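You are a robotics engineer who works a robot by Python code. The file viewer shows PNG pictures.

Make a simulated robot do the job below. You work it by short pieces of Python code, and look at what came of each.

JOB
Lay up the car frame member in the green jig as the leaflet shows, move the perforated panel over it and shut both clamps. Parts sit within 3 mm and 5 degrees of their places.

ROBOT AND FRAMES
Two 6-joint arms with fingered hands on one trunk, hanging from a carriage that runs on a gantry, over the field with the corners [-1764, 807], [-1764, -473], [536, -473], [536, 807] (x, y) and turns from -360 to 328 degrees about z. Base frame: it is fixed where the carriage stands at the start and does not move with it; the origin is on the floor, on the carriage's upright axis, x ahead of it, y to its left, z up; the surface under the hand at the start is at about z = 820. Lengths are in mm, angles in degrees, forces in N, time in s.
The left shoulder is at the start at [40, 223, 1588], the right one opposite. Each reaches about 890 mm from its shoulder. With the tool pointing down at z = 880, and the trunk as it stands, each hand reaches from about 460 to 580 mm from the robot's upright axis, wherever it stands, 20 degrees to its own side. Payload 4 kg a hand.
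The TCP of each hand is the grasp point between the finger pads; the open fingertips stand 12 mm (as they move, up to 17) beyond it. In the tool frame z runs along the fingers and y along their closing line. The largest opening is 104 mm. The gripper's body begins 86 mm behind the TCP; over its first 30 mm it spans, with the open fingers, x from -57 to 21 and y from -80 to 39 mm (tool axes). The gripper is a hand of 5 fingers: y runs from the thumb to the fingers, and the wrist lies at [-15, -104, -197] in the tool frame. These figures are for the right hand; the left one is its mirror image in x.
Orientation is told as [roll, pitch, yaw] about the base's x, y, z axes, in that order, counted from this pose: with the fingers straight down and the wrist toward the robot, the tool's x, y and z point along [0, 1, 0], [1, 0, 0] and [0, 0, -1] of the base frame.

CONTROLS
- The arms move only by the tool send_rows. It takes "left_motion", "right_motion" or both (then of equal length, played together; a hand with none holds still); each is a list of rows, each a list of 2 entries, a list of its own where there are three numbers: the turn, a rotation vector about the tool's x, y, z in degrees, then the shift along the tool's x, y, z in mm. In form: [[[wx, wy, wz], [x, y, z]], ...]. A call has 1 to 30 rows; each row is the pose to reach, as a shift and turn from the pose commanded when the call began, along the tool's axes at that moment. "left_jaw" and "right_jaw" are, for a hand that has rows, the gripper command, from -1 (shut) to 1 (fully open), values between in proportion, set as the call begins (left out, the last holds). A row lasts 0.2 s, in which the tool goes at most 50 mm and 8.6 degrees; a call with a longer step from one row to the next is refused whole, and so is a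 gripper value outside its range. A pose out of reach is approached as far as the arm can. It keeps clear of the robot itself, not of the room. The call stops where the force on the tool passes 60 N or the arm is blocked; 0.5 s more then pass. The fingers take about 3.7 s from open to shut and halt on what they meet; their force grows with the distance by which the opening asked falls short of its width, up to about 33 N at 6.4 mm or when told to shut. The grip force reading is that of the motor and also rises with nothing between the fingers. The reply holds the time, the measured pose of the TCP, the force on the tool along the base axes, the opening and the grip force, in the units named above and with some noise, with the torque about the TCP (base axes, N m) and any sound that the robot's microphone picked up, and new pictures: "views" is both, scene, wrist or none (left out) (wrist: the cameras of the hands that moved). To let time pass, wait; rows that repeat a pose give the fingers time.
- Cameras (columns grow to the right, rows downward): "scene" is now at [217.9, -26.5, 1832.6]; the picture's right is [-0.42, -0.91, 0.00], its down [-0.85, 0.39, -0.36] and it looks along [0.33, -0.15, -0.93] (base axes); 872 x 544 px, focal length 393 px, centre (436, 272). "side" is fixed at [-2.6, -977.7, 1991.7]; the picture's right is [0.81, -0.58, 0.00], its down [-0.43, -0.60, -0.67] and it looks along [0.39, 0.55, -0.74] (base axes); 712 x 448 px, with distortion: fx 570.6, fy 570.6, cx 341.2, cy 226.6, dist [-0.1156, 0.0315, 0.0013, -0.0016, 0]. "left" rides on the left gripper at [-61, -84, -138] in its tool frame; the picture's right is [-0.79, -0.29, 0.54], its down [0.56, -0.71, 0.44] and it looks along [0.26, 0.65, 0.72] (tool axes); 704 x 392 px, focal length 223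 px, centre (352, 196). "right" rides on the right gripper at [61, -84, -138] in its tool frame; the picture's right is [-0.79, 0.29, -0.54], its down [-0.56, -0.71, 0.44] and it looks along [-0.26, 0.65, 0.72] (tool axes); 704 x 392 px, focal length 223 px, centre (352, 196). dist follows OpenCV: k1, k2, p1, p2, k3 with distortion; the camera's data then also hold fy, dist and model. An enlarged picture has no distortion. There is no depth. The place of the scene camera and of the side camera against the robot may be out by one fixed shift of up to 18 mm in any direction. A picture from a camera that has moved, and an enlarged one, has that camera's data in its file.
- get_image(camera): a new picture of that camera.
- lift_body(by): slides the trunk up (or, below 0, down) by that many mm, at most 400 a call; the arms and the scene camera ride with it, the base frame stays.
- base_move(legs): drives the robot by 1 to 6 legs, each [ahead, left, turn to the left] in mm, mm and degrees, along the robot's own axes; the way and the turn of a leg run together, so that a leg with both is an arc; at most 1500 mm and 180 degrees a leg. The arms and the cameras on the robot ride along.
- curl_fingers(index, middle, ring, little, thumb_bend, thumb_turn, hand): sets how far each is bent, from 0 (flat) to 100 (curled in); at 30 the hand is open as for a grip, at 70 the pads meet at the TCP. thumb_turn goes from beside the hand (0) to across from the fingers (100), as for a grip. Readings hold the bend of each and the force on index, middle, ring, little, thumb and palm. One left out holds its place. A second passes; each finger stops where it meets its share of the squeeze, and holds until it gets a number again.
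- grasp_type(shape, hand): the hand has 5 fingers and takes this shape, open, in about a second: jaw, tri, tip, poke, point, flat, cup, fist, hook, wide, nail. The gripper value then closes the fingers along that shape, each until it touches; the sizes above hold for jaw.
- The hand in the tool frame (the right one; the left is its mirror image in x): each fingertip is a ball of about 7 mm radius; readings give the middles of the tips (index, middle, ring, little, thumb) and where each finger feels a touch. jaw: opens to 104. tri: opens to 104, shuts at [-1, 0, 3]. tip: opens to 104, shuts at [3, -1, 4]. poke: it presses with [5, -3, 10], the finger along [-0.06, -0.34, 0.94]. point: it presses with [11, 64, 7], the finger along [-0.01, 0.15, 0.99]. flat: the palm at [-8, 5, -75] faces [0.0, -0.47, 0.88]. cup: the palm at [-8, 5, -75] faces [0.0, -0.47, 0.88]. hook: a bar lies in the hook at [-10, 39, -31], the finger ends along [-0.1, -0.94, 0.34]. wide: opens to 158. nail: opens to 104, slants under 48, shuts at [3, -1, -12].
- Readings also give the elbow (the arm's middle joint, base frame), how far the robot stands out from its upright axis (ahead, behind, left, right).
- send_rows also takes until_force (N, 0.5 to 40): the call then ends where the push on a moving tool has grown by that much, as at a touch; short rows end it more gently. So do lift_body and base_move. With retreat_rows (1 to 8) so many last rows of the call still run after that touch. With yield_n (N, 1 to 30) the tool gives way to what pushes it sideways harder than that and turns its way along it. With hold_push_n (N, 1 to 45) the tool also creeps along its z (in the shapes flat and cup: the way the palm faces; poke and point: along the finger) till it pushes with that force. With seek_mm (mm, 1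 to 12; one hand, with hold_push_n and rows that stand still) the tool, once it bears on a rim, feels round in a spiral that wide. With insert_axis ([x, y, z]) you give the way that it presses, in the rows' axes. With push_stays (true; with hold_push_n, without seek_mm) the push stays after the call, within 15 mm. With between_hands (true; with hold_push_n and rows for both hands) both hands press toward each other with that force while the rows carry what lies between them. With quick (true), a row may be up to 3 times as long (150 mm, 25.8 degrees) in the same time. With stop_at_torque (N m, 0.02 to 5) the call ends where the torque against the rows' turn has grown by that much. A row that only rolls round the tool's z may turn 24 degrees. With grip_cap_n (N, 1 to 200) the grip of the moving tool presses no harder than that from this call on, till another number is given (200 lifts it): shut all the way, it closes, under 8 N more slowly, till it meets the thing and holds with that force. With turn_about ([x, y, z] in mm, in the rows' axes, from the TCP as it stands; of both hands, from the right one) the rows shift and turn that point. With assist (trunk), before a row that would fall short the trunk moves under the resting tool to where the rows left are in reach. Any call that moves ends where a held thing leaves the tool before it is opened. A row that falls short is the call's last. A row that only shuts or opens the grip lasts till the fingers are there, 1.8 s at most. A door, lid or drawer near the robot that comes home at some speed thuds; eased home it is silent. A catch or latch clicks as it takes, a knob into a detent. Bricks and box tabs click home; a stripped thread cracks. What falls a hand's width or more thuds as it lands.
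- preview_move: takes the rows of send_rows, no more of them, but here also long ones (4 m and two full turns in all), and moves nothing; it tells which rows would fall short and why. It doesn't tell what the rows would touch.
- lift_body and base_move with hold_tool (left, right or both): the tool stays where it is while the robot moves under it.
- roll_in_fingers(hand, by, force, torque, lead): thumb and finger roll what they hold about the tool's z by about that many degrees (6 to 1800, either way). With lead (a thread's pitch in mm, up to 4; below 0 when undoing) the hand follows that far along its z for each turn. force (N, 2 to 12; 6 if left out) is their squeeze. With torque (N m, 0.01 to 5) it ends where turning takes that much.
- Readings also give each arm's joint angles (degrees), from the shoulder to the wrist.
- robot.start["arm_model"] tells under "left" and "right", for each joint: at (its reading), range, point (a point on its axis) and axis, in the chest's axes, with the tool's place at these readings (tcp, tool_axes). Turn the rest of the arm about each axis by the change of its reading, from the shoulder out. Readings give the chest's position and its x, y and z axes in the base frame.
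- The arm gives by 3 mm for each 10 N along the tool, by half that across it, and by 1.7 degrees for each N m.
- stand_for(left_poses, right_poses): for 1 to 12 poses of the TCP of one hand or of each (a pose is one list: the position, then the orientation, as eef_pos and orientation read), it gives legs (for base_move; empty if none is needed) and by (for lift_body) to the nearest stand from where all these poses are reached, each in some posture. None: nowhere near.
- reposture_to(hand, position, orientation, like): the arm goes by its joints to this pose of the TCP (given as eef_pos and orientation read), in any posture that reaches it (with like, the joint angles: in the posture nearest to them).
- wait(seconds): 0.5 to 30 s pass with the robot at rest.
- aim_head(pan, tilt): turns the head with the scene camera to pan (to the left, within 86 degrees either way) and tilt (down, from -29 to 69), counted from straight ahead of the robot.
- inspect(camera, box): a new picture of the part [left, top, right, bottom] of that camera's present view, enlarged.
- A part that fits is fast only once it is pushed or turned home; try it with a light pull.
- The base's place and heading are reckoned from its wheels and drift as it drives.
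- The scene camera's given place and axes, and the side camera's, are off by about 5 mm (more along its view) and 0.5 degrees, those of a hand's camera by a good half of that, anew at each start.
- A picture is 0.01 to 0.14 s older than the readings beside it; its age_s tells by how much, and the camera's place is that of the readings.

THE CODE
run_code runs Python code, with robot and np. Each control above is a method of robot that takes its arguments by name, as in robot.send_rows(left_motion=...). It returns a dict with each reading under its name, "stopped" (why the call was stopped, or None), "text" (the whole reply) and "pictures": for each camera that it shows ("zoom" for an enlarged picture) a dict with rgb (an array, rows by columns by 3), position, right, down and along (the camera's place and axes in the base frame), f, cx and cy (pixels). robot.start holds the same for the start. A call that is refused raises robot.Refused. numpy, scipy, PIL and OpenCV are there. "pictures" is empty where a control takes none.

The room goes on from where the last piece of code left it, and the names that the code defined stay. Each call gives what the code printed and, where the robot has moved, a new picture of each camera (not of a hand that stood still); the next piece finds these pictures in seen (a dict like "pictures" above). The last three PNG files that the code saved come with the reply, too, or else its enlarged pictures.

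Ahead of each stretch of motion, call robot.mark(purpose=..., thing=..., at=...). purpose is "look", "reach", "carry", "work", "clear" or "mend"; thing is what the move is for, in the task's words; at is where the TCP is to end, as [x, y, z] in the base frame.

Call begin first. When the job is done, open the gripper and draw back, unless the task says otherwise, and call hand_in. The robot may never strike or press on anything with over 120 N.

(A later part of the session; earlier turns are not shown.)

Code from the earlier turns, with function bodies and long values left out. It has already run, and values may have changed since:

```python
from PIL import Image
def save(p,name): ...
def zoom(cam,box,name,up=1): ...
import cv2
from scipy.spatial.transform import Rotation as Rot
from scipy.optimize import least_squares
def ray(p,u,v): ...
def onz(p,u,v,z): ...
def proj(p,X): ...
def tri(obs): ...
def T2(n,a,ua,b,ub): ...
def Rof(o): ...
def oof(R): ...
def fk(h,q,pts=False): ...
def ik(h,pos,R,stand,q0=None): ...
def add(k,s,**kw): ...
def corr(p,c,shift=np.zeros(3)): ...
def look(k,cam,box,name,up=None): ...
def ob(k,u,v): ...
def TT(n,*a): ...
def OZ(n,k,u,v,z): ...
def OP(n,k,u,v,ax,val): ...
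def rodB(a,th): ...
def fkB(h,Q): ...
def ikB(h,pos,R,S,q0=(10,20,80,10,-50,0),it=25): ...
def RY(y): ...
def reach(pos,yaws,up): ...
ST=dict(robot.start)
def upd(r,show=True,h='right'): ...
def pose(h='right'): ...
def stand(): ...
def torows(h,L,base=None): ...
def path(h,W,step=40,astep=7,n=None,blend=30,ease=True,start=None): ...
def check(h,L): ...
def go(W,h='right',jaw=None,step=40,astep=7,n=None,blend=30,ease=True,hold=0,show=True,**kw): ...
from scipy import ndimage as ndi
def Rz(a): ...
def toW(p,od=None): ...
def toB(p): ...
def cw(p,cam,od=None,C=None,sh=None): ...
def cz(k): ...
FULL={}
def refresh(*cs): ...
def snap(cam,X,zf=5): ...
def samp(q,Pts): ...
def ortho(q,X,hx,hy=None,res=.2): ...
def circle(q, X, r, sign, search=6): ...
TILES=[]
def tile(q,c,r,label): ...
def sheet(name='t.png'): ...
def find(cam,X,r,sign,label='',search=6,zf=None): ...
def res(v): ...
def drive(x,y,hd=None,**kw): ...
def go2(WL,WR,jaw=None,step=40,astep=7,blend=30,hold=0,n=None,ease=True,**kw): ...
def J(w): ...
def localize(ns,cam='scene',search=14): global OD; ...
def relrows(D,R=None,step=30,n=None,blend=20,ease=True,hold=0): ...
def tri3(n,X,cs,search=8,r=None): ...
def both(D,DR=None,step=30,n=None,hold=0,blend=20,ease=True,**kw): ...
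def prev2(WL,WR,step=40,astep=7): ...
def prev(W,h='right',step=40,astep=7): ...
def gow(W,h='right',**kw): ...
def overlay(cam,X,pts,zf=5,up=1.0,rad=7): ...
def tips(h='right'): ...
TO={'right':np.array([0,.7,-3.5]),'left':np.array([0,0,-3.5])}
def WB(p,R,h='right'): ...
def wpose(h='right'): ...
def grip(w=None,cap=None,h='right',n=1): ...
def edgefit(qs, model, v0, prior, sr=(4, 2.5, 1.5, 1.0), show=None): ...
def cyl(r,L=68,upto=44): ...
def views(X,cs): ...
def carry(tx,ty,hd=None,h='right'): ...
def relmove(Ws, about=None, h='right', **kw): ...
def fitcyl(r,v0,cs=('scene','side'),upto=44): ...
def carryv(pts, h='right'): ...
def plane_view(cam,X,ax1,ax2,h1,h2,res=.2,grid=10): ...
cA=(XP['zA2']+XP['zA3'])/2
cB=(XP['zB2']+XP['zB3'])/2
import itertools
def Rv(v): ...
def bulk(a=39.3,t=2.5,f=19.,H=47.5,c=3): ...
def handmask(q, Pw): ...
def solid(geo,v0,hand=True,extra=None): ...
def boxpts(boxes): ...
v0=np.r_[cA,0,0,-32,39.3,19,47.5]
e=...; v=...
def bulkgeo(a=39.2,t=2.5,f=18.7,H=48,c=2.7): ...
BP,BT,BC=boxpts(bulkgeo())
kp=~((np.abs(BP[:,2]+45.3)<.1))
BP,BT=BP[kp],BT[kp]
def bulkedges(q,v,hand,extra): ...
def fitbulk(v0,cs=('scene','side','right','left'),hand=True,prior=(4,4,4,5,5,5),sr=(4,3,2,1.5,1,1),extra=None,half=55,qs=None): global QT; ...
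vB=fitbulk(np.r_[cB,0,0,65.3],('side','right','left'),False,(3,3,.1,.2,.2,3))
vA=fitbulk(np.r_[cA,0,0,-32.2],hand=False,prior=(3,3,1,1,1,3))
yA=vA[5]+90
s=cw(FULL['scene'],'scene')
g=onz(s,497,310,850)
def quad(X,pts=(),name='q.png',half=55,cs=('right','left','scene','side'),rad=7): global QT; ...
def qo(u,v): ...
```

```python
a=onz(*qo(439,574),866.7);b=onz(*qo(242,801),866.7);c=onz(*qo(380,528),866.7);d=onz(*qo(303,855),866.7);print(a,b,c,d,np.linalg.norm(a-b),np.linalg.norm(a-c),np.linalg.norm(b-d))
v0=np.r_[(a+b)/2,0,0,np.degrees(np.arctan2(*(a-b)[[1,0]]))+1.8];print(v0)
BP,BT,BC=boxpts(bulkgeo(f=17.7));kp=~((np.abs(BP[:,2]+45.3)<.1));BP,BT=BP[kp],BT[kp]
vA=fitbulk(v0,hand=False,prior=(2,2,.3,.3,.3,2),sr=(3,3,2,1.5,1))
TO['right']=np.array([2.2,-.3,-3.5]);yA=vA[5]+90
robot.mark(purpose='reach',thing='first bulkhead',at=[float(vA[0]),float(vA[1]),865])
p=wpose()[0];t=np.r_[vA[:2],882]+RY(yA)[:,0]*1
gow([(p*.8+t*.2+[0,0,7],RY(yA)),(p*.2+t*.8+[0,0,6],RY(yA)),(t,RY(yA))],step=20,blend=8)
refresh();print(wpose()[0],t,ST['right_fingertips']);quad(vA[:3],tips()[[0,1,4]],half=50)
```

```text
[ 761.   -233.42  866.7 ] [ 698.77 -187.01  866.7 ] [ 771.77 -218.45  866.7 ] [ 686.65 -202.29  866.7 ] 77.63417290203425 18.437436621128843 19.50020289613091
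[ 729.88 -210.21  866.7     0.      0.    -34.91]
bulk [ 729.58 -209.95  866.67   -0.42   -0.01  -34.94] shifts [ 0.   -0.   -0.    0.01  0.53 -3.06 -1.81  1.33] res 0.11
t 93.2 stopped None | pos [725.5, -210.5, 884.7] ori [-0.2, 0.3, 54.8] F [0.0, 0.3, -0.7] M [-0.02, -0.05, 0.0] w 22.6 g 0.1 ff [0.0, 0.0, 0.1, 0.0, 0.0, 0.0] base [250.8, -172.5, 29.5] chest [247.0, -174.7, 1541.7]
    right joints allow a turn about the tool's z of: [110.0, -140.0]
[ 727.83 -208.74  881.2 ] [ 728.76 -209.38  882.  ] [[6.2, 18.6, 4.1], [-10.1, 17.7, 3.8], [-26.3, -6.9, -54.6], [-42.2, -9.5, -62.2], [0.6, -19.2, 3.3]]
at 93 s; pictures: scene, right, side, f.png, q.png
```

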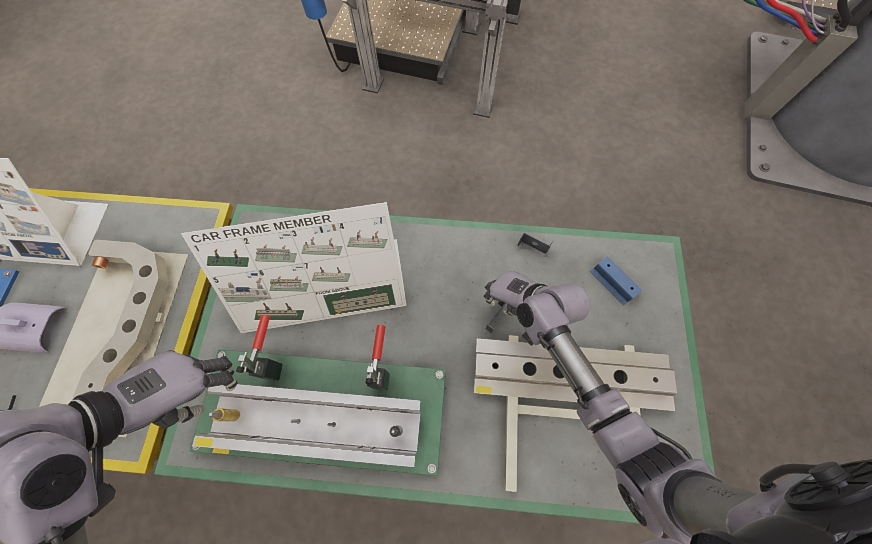

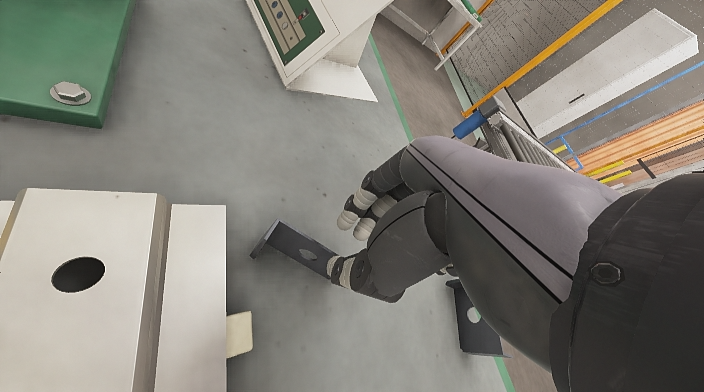

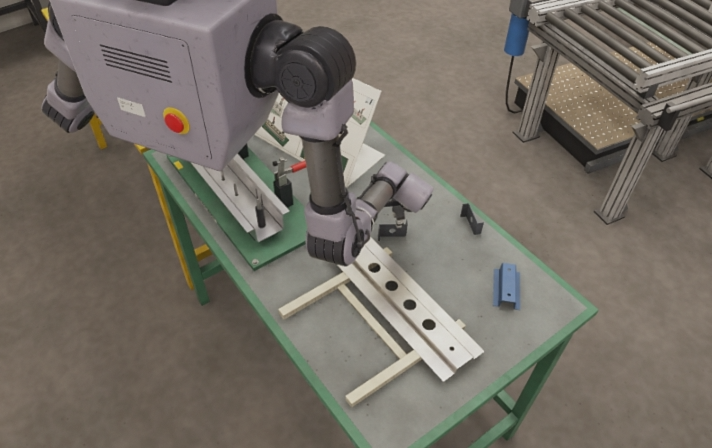

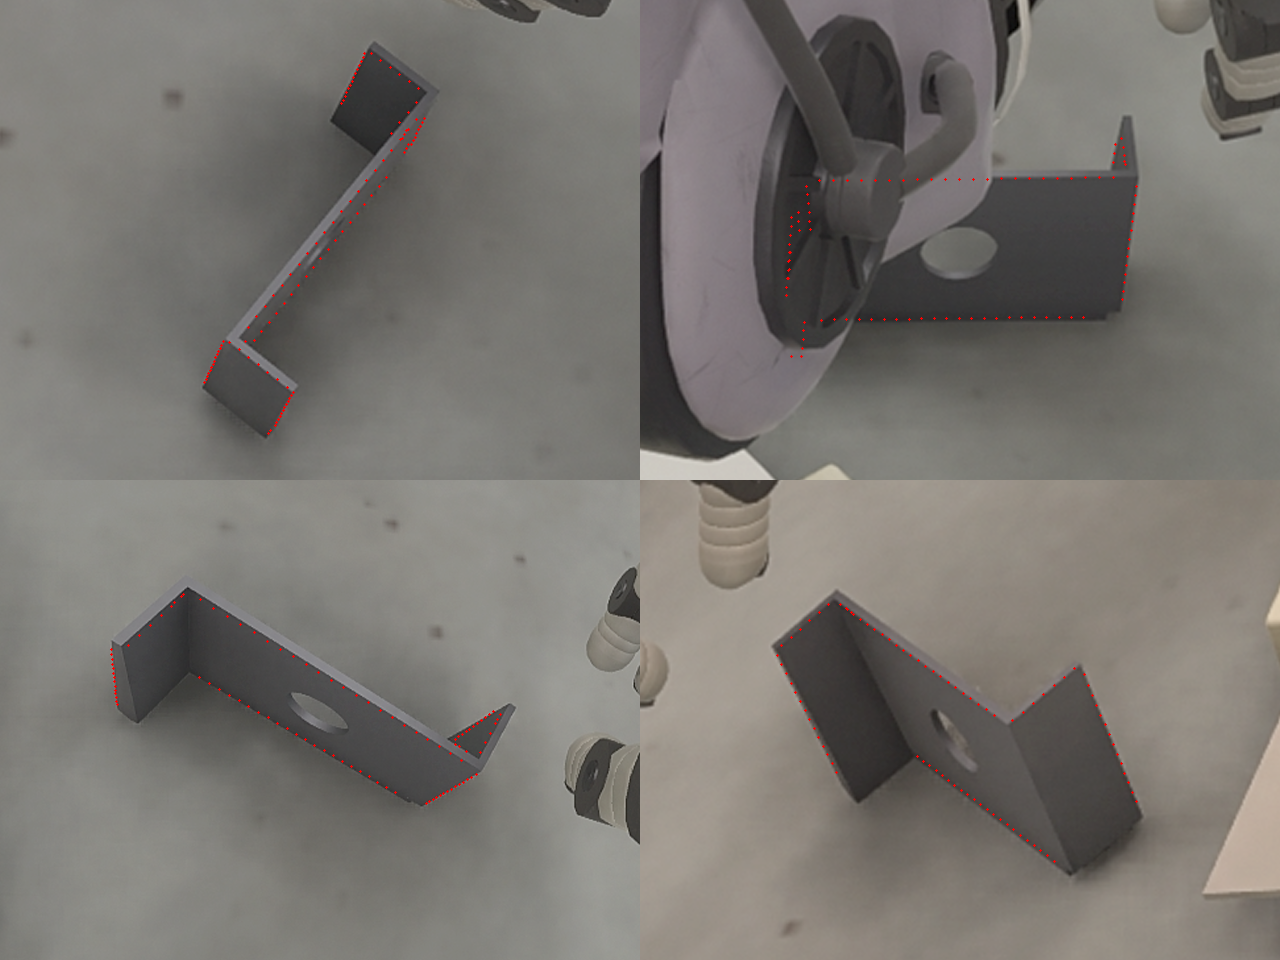

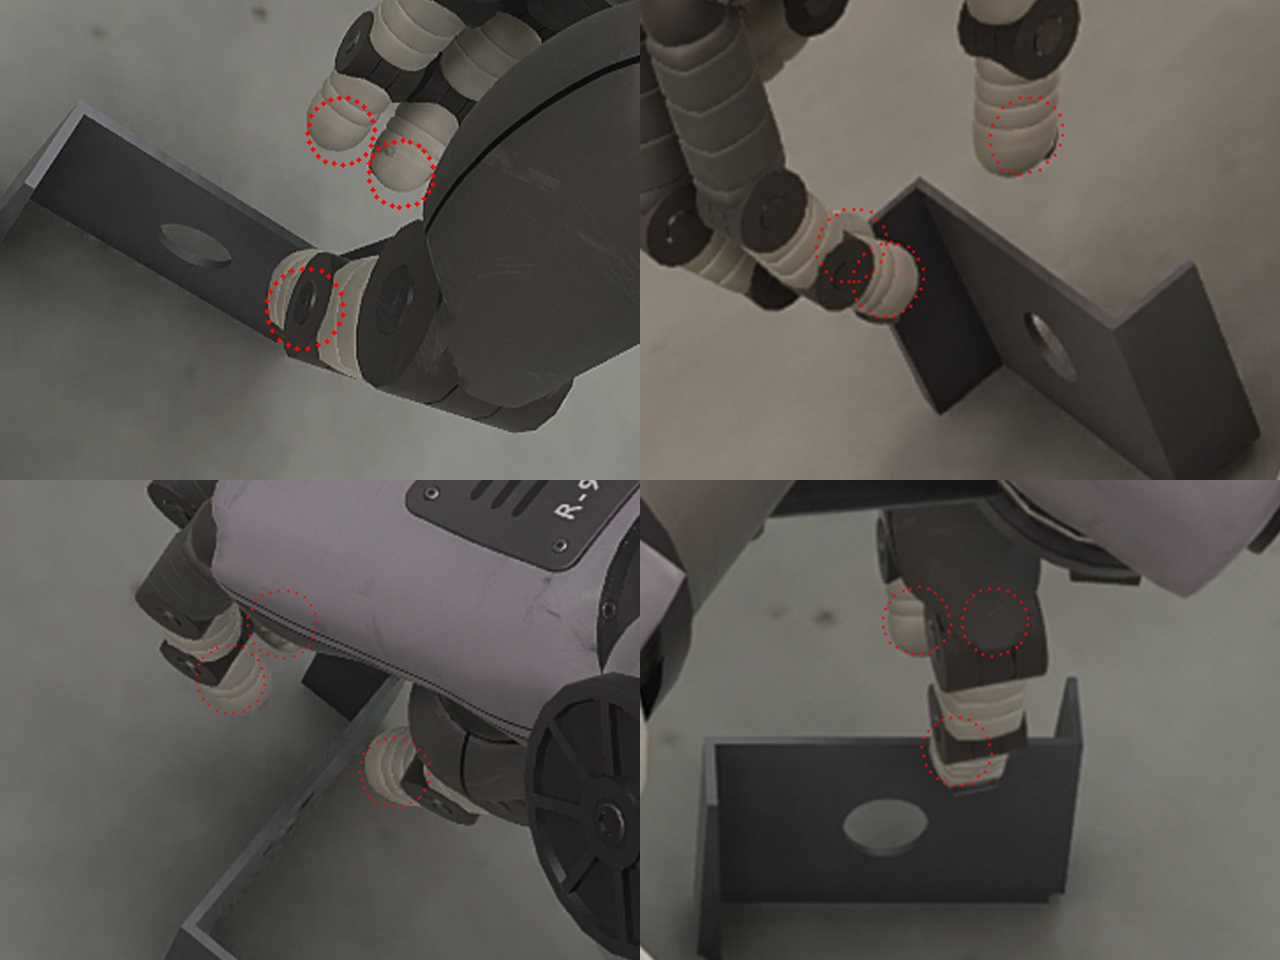

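```python
a=onz(*qo(1083,743),866.7);b=onz(*qo(700,737),866.7);print(a,b,onz(*qo(183,923),866.7))
v0=np.r_[(a+b)/2,0,0,np.degrees(np.arctan2(*(a-b)[[1,0]]))+1.8];print(v0)
vA=fitbulk(v0,prior=(2,2,.3,.3,.3,2),sr=(3,3,2,1.5,1))
upd(robot.wait(seconds=0.5));refresh()
vA2=fitbulk(vA,prior=(2,2,.3,.3,.3,2),sr=(3,3,2,1.5,1));print(wpose()[0])
```

```text
[ 746.09 -230.3   866.7 ] [ 682.47 -182.66  866.7 ] [ 683.77 -183.64  866.7 ]
[ 714.28 -206.48  866.7     0.      0.    -35.03]
bulk [ 714.35 -206.91  866.42   -0.09   -0.03  -35.64] shifts [-0.    0.    0.    0.01  2.17 -1.61 -1.59  1.31] res 0.13
t 93.7 stopped None | pos [725.6, -210.4, 884.7] ori [-0.2, 0.3, 54.8] F [0.6, 0.2, 0.4] M [0.01, -0.01, 0.05] w 22.6 g 0.1 ff [0.0, 0.0, 0.1, 0.0, 0.0, 0.0] base [250.7, -172.5, 29.5] chest [247.1, -174.7, 1541.7]
bulk [ 714.43 -206.88  866.28   -0.05    0.09  -35.66] shifts [ 0.   -0.   -0.    0.01  2.37 -1.57 -1.84  1.14] res 0.12
[ 727.93 -208.64  881.2 ]
at 94 s; pictures: scene, side, f.png
```

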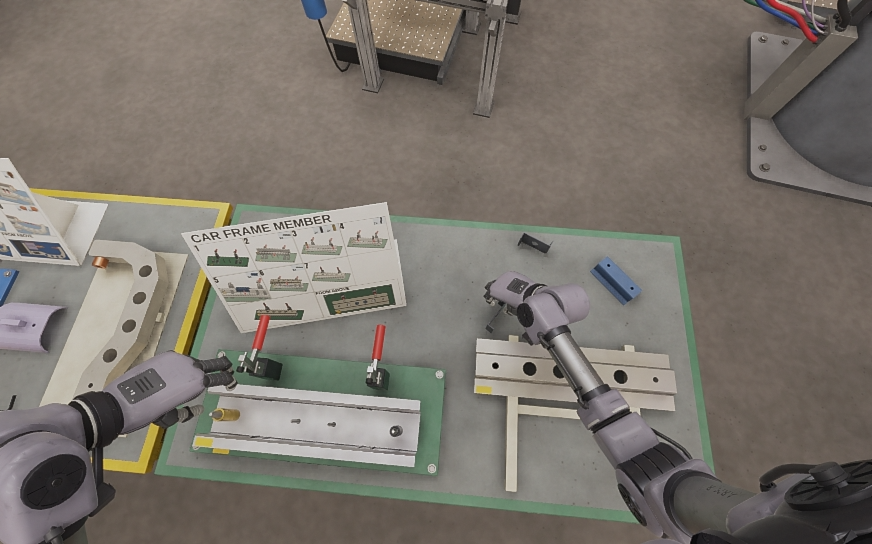

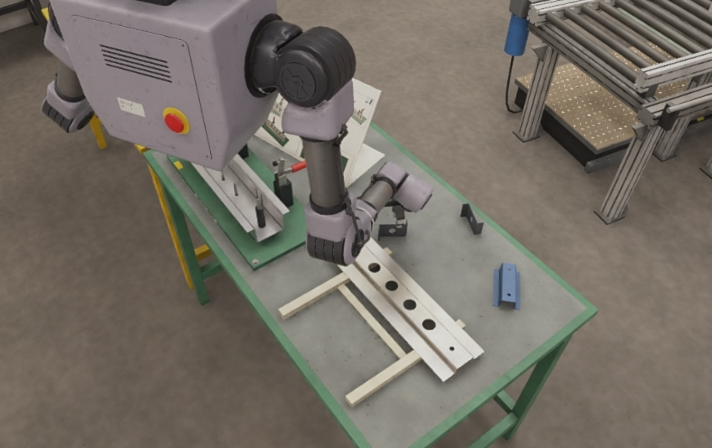

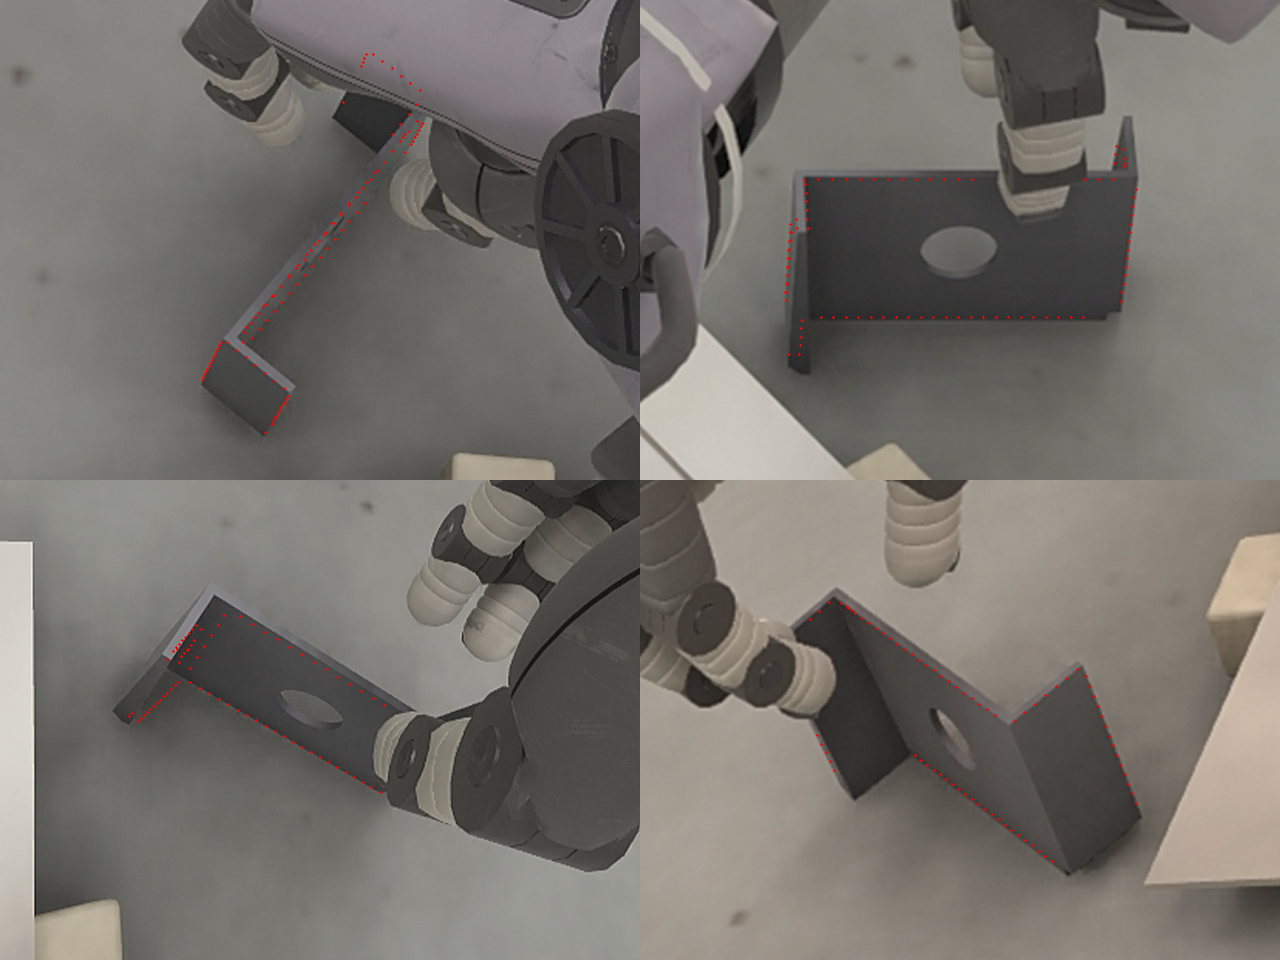

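```python
vA=vA2;yA=vA[5]+90;t=np.r_[vA[:2],862]+RY(yA)[:,0]*1
robot.mark(purpose='reach',thing='first bulkhead',at=[float(t[0]),float(t[1]),865])
gow([(t+[0,0,14],RY(yA)),(t,RY(yA))],step=12,blend=4);print(wpose()[0]-t)
grip(cap=15)
refresh();v=fitbulk(vA,prior=(3,3,1,5,5,5))
```

```text
t 94.9 stopped None | pos [712.3, -209.5, 865.2] ori [0.2, -0.1, 54.5] F [-0.1, 0.6, 0.2] M [0.03, -0.02, -0.02] w 22.6 g 0.0 ff [0.0, 0.0, 0.1, 0.0, 0.1, 0.0] base [250.8, -172.5, 29.5] chest [247.0, -174.7, 1541.7]
    right joints allow a turn about the tool's z of: [100.0, -130.0]
[ 1.01 -1.45 -0.3 ]
t 96.8 stopped None | pos [712.3, -209.6, 865.3] ori [0.2, -0.1, 54.5] F [-1.3, 0.2, -0.1] M [0.06, -0.02, -0.01] w 0.0 g 14.9 ff [8.4, 5.2, 0.1, 0.0, 13.4, 0.0] base [250.7, -172.5, 29.5] chest [247.0, -174.7, 1541.7]
    right_touch: [[5.7, -1.1, 4.0], [-10.5, -0.4, 2.6], -, -, [-0.4, -2.8, 3.5]]
    right joints allow a turn about the tool's z of: [100.0, -130.0]
[[6.1, 4.7, 3.9], [-10.6, 4.6, 3.6], [-26.0, -7.7, -60.1], [-41.8, -9.4, -65.9], [0.2, -7.3, 1.4]] [ 714.63 -207.84  861.8 ]
bulk [ 713.5  -209.45  865.54   -2.2     0.76  -32.79] shifts [ 0.01 -0.   -0.    0.01 -2.12 -4.35 -2.32  0.73] res 0.10
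at 97 s; pictures: scene, right, side, f.png
```

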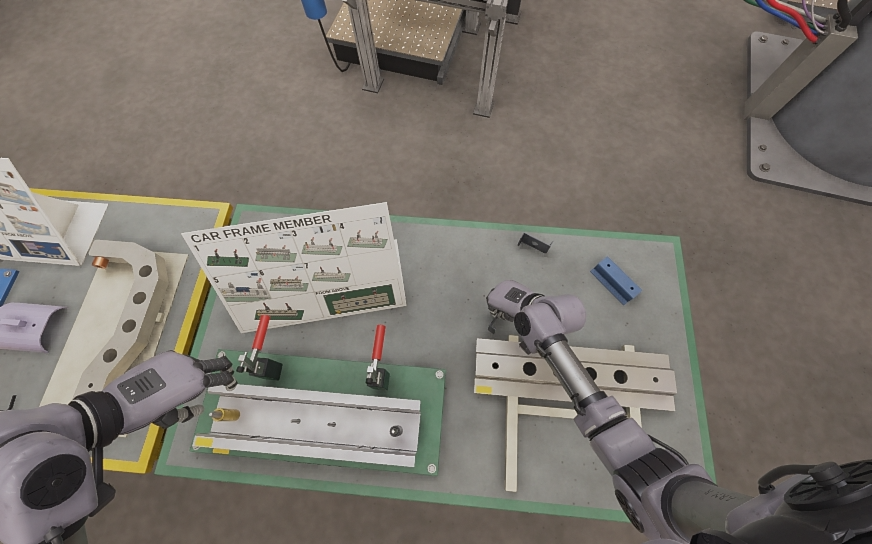

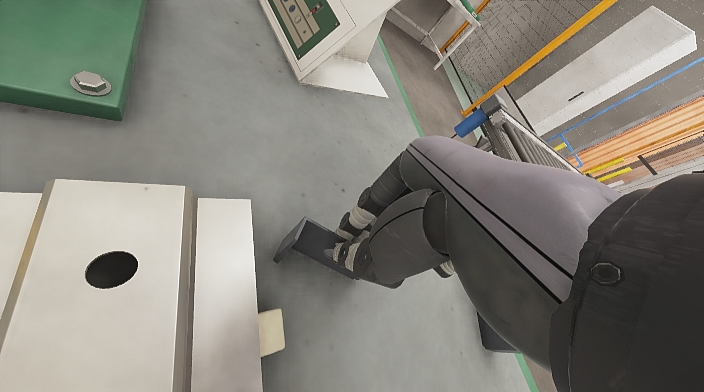

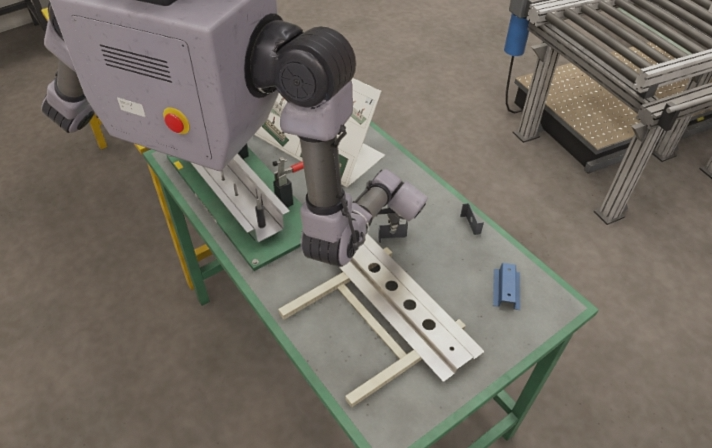

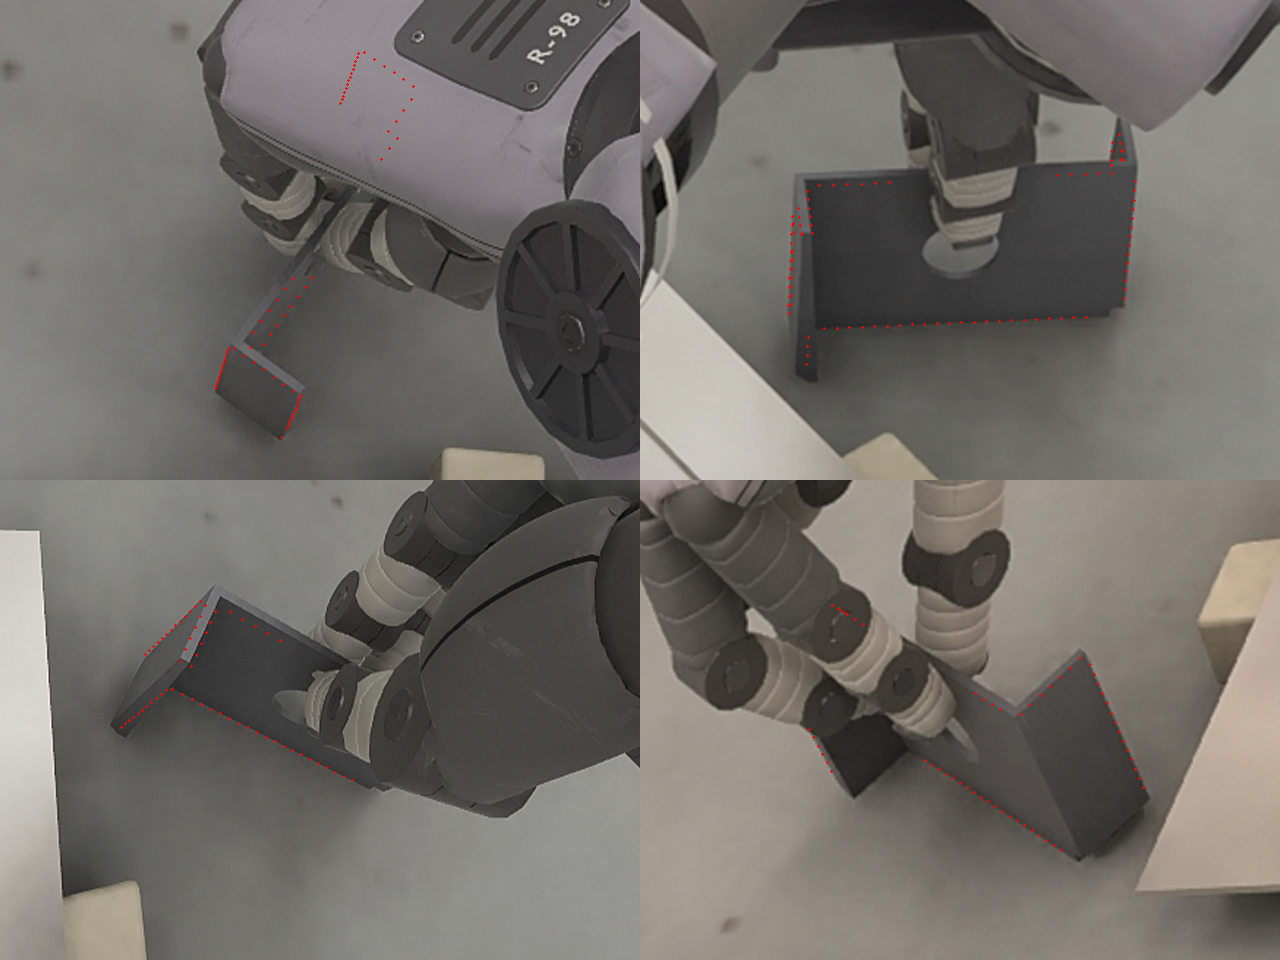

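```python
def relpos(x,y,z):
    b=stand();return toW(np.r_[b[:2],0]+Rz(b[2])@np.array([x,y,0]))+[0,0,z]
def attach(v):
    p,R=wpose();return R.T@(v[:3]-p),R.T@Rv(v)
def held(A):
    p,R=wpose();M=R@A[1];z=M[:,2];ax=np.cross([0,0,1],z);w=ax/(np.linalg.norm(ax)+1e-12)*np.arcsin(np.linalg.norm(ax));M2=Rot.from_rotvec(w).as_matrix().T@M
    return np.r_[p+R@A[0],np.degrees(w[:2]),np.degrees(np.arctan2(M2[1,0],M2[0,0]))]
A=attach(v)
SL=np.array([427.3,302.3]);SR=np.array([427.9,72.3])
robot.mark(purpose='carry',thing='first bulkhead',at=[427,302,905])
p,R=wpose();W=[(p+[0,0,45],R),(relpos(420,-300,1018),RY(88))]
if prev(W):
    gow(W,step=35,blend=20);refresh();v=fitbulk(held(A),prior=(4,4,4,8,8,5),sr=(6,5,4,3,2,1.5,1,1));print(wpose()[0],ST['right_fingertips'])
```

```text
every row is in reach
t 98.9 stopped None | pos [761.3, -225.5, 1022.5] ori [-0.1, 0.3, 88.0] F [0.1, -0.3, -1.7] M [0.02, -0.01, -0.01] w 0.0 g 14.8 ff [8.1, 5.0, 0.0, 0.0, 13.3, 0.0] base [250.7, -172.5, 29.5] chest [246.9, -174.7, 1541.7]
    right_touch: [[5.6, -0.9, 4.5], [-10.4, 0.5, 2.0], -, -, [-0.1, -3.2, 2.8]]
    right joints allow a turn about the tool's z of: [190.0, -60.0]
bulk [ 767.22 -228.16 1023.38   -1.58   -1.25   -0.17] shifts [ 0.   -0.    0.01  0.   -1.72 -5.82 -0.4   2.27] res 0.07
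[ 763.63 -223.75 1019.  ] [[6.1, 4.7, 3.9], [-10.6, 4.6, 3.6], [-26.8, -4.0, -64.3], [-43.5, -7.1, -69.6], [0.2, -7.3, 1.4]]
at 99 s; pictures: scene, right, side, f.png
```

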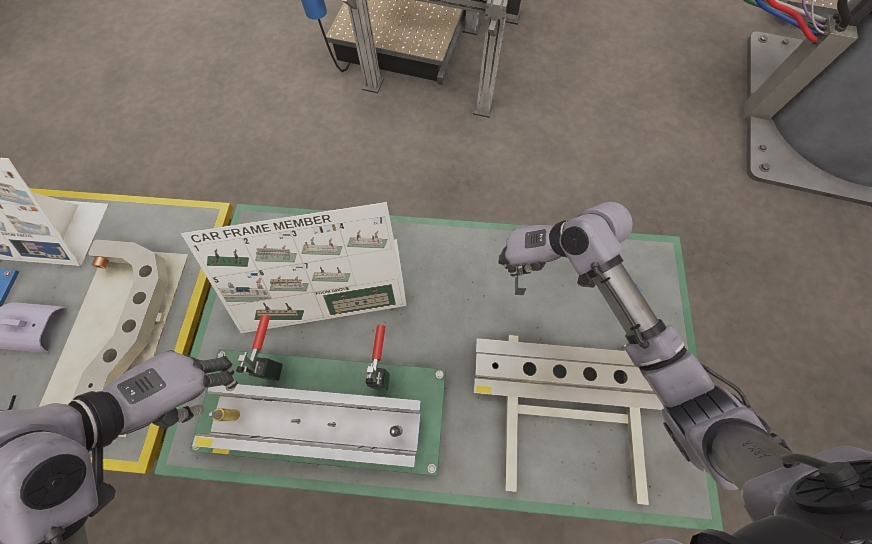

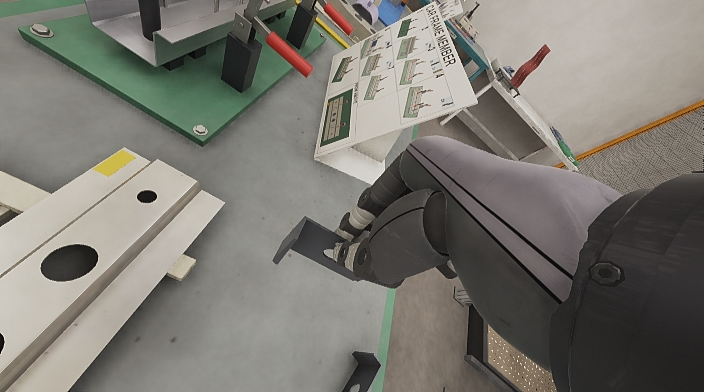

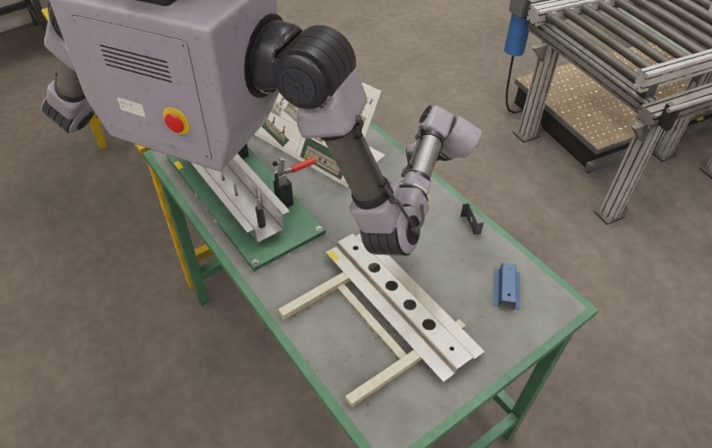

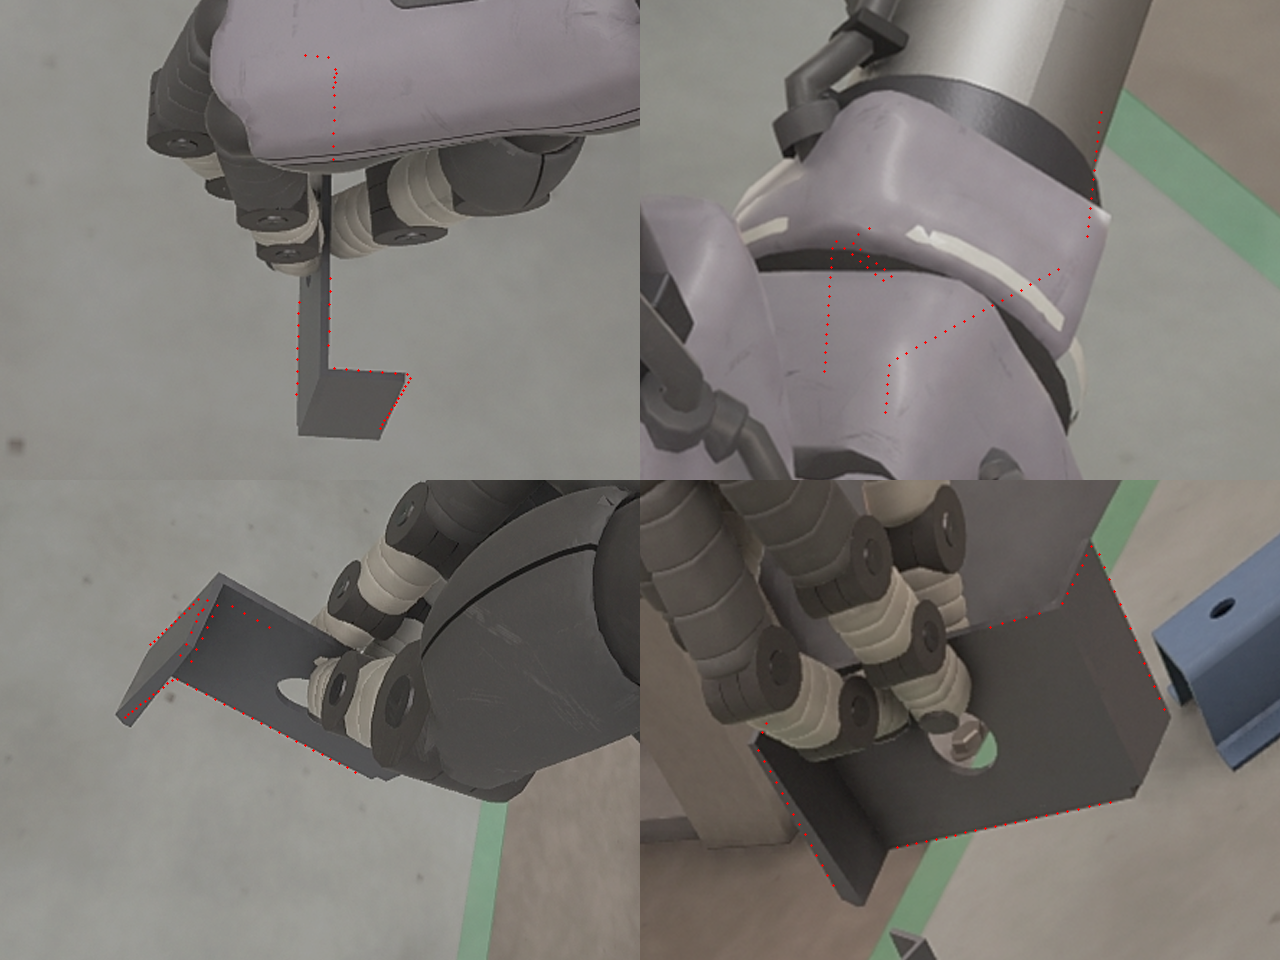

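```python
A=attach(v)
carryv([(430,-70,None),(SL[0]-3,SL[1]+3,30)])
localize('boltFR boltNR boltNL boltFL pinL pinR pinM1 pinM2 p1 p2 p3 p4 p6');TILES.clear()
v=fitbulk(held(A),prior=(4,4,4,5,5,5),sr=(6,5,4,3,2,1.5,1,1));print(wpose()[0])
```

```text
legs [[-212.9, 296.7, 0.0], [178.6, 325.0, 0.5]] -> [-86.96 351.66  30.01]
t 103.2 stopped None | pos [423.7, 301.0, 1022.0] ori [-0.2, 0.2, 88.7] F [0.5, 0.3, -0.8] M [0.03, -0.03, 0.0] w 0.0 g 14.9 ff [8.3, 4.9, 0.0, 0.1, 13.0, 0.1] base [-97.1, 342.4, 30.2] chest [-92.8, 345.0, 1542.2]
    right_touch: [[5.8, -1.7, 3.4], [-10.3, -0.1, 2.3], -, -, [-0.1, -2.6, 3.4]]
OD [-1.59  1.27 -0.01] {'boltFR': [-0.1, 0.1], 'boltNL': [-0.2, 0.2], 'boltFL': [0.4, 0.1], 'pinL': [-0.1, 0.1], 'pinR': [-0.1, 0.0], 'pinM1': [-0.2, 0.1], 'pinM2': [-0.0, 0.1], 'p1': [0.1, 0.0], 'p2': [0.1, -0.1], 'p3': [0.0, -0.2], 'p4': [0.0, -0.3], 'p6': [0.1, -0.4]}
bulk [ 424.23  299.71 1022.21   -4.71   -1.48   -0.52] shifts [ 0.   -0.   -0.    0.01  4.08 -4.08 -1.28 -0.04] res 0.05
[ 424.33  301.97 1018.5 ]
at 103 s; pictures: scene, right, left, side, f.png
```

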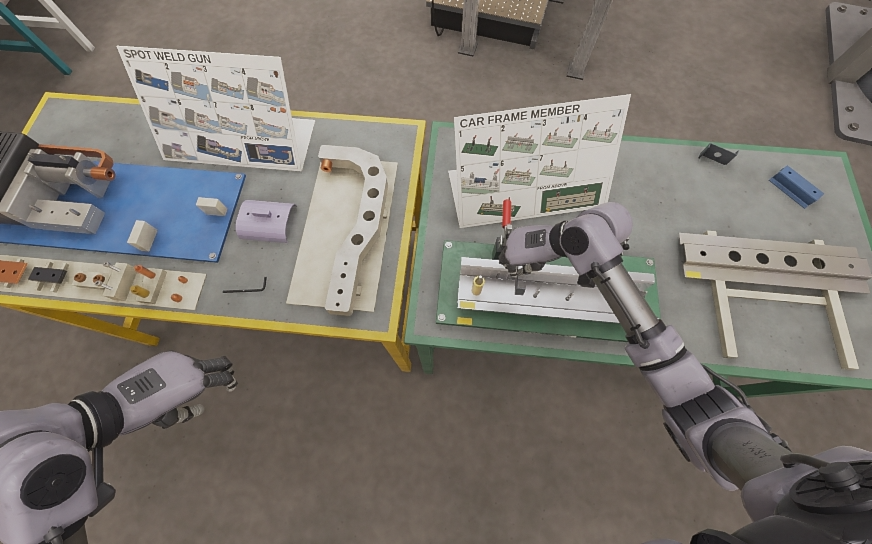

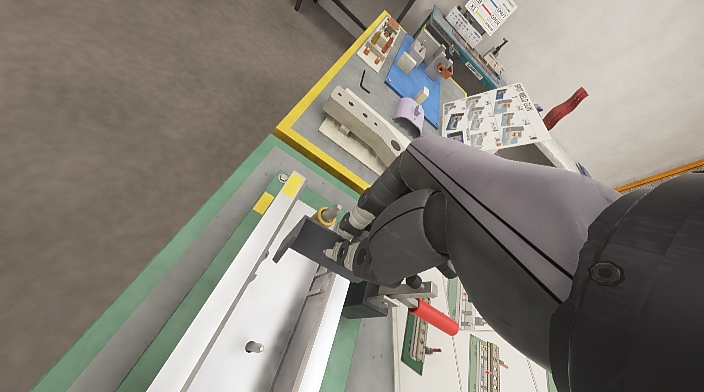

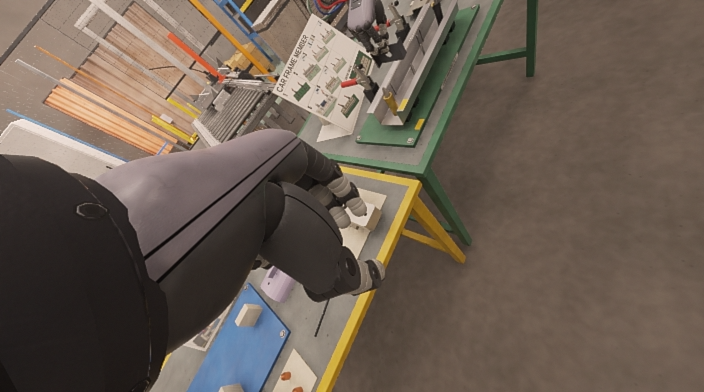

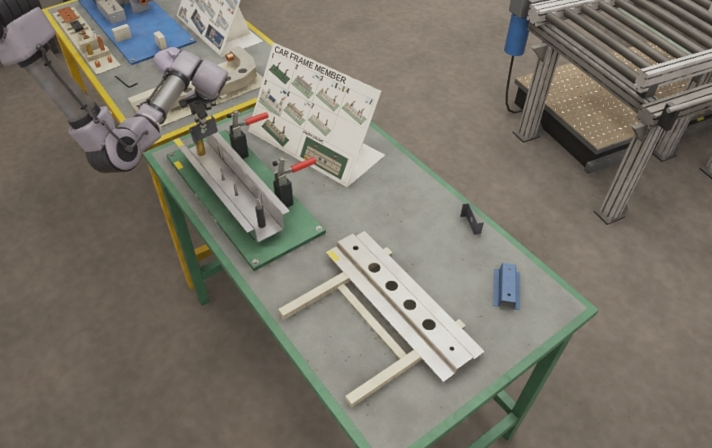

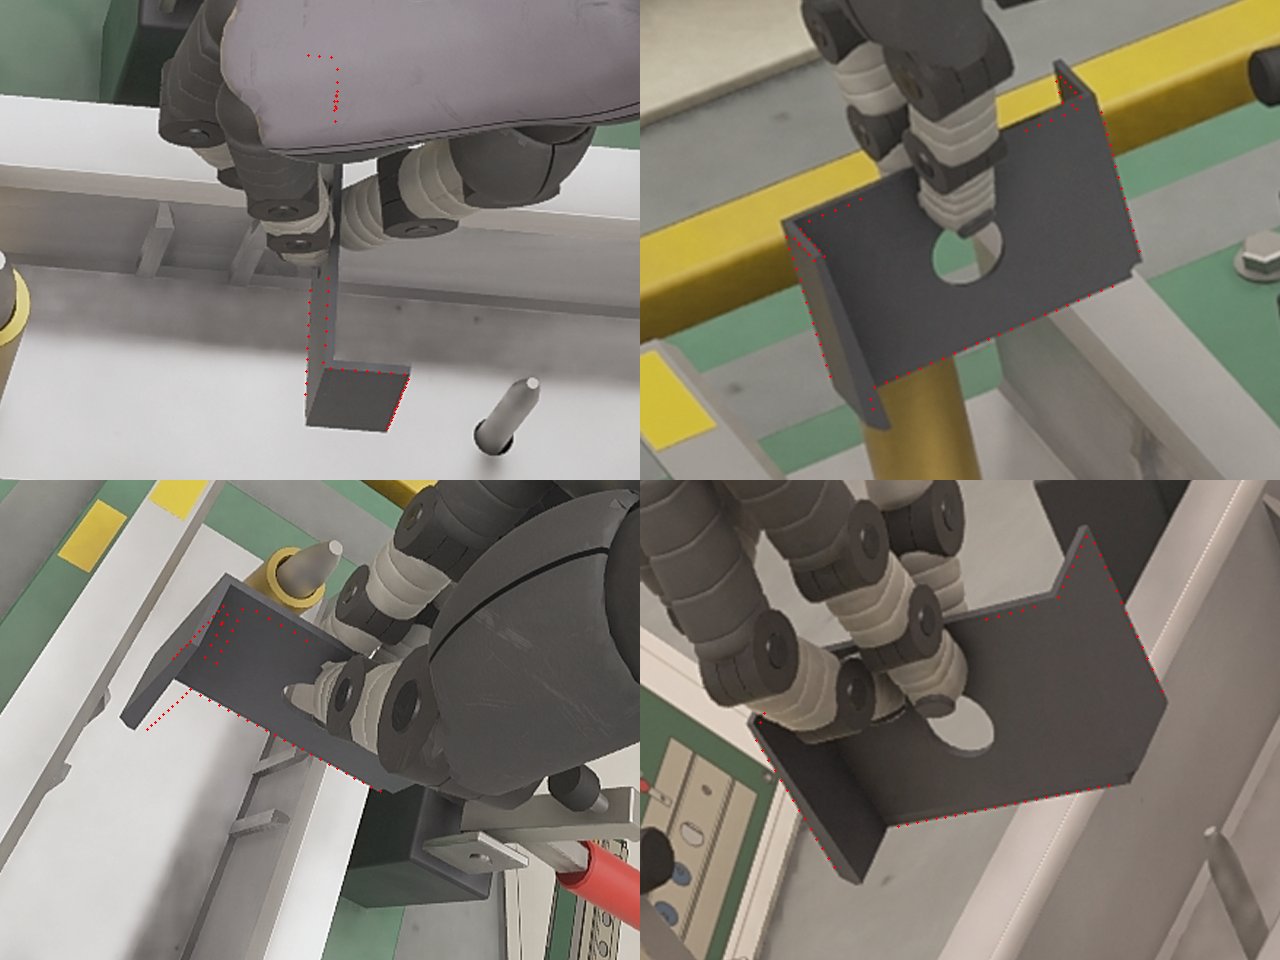

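```python
def toward(v,tgt,yaw=0.16):
    w=np.degrees(Rot.from_matrix(Rz(yaw)@Rv(v).T).as_rotvec());return np.array(tgt,float)-v[:3],w
v=fitbulk(v,('scene','side','left'),sr=(2,1.5,1,1))
d,w=toward(v,np.r_[SL,966]);print(d,w)
relmove([(d,w)],about=v[:3],step=20)
refresh();v=fitbulk(np.r_[SL,966,0,0,0.16],('scene','side','left'));print(wpose()[0])
```

```text
bulk [ 424.26  299.72 1022.19   -4.88   -1.5    -0.56] shifts [ 0.   -0.   -0.    0.   -1.29  0.06] res 0.06
[  3.04   2.58 -56.19] [4.87 1.53 0.72]
t 104.7 stopped None | pos [426.6, 304.4, 965.5] ori [1.5, -4.6, 89.2] F [0.0, -0.1, -0.7] M [0.0, -0.02, 0.0] w 0.0 g 15.5 ff [8.3, 4.8, 0.0, 0.0, 13.1, 0.0] base [-97.1, 342.8, 30.2] chest [-92.8, 345.5, 1542.2]
    right_touch: [[5.5, -0.1, 3.7], [-9.7, -1.0, 2.0], -, -, [0.1, -3.0, 2.8]]
    right joints allow a turn about the tool's z of: [230.0, -100.0]
bulk [426.56 303.33 965.28  -0.21  -0.     0.04] shifts [-0.   -0.01 -0.    0.   -1.29 -0.23] res 0.09
[427.23 305.37 962.  ]
at 105 s; pictures: scene, right, side, f.png
```

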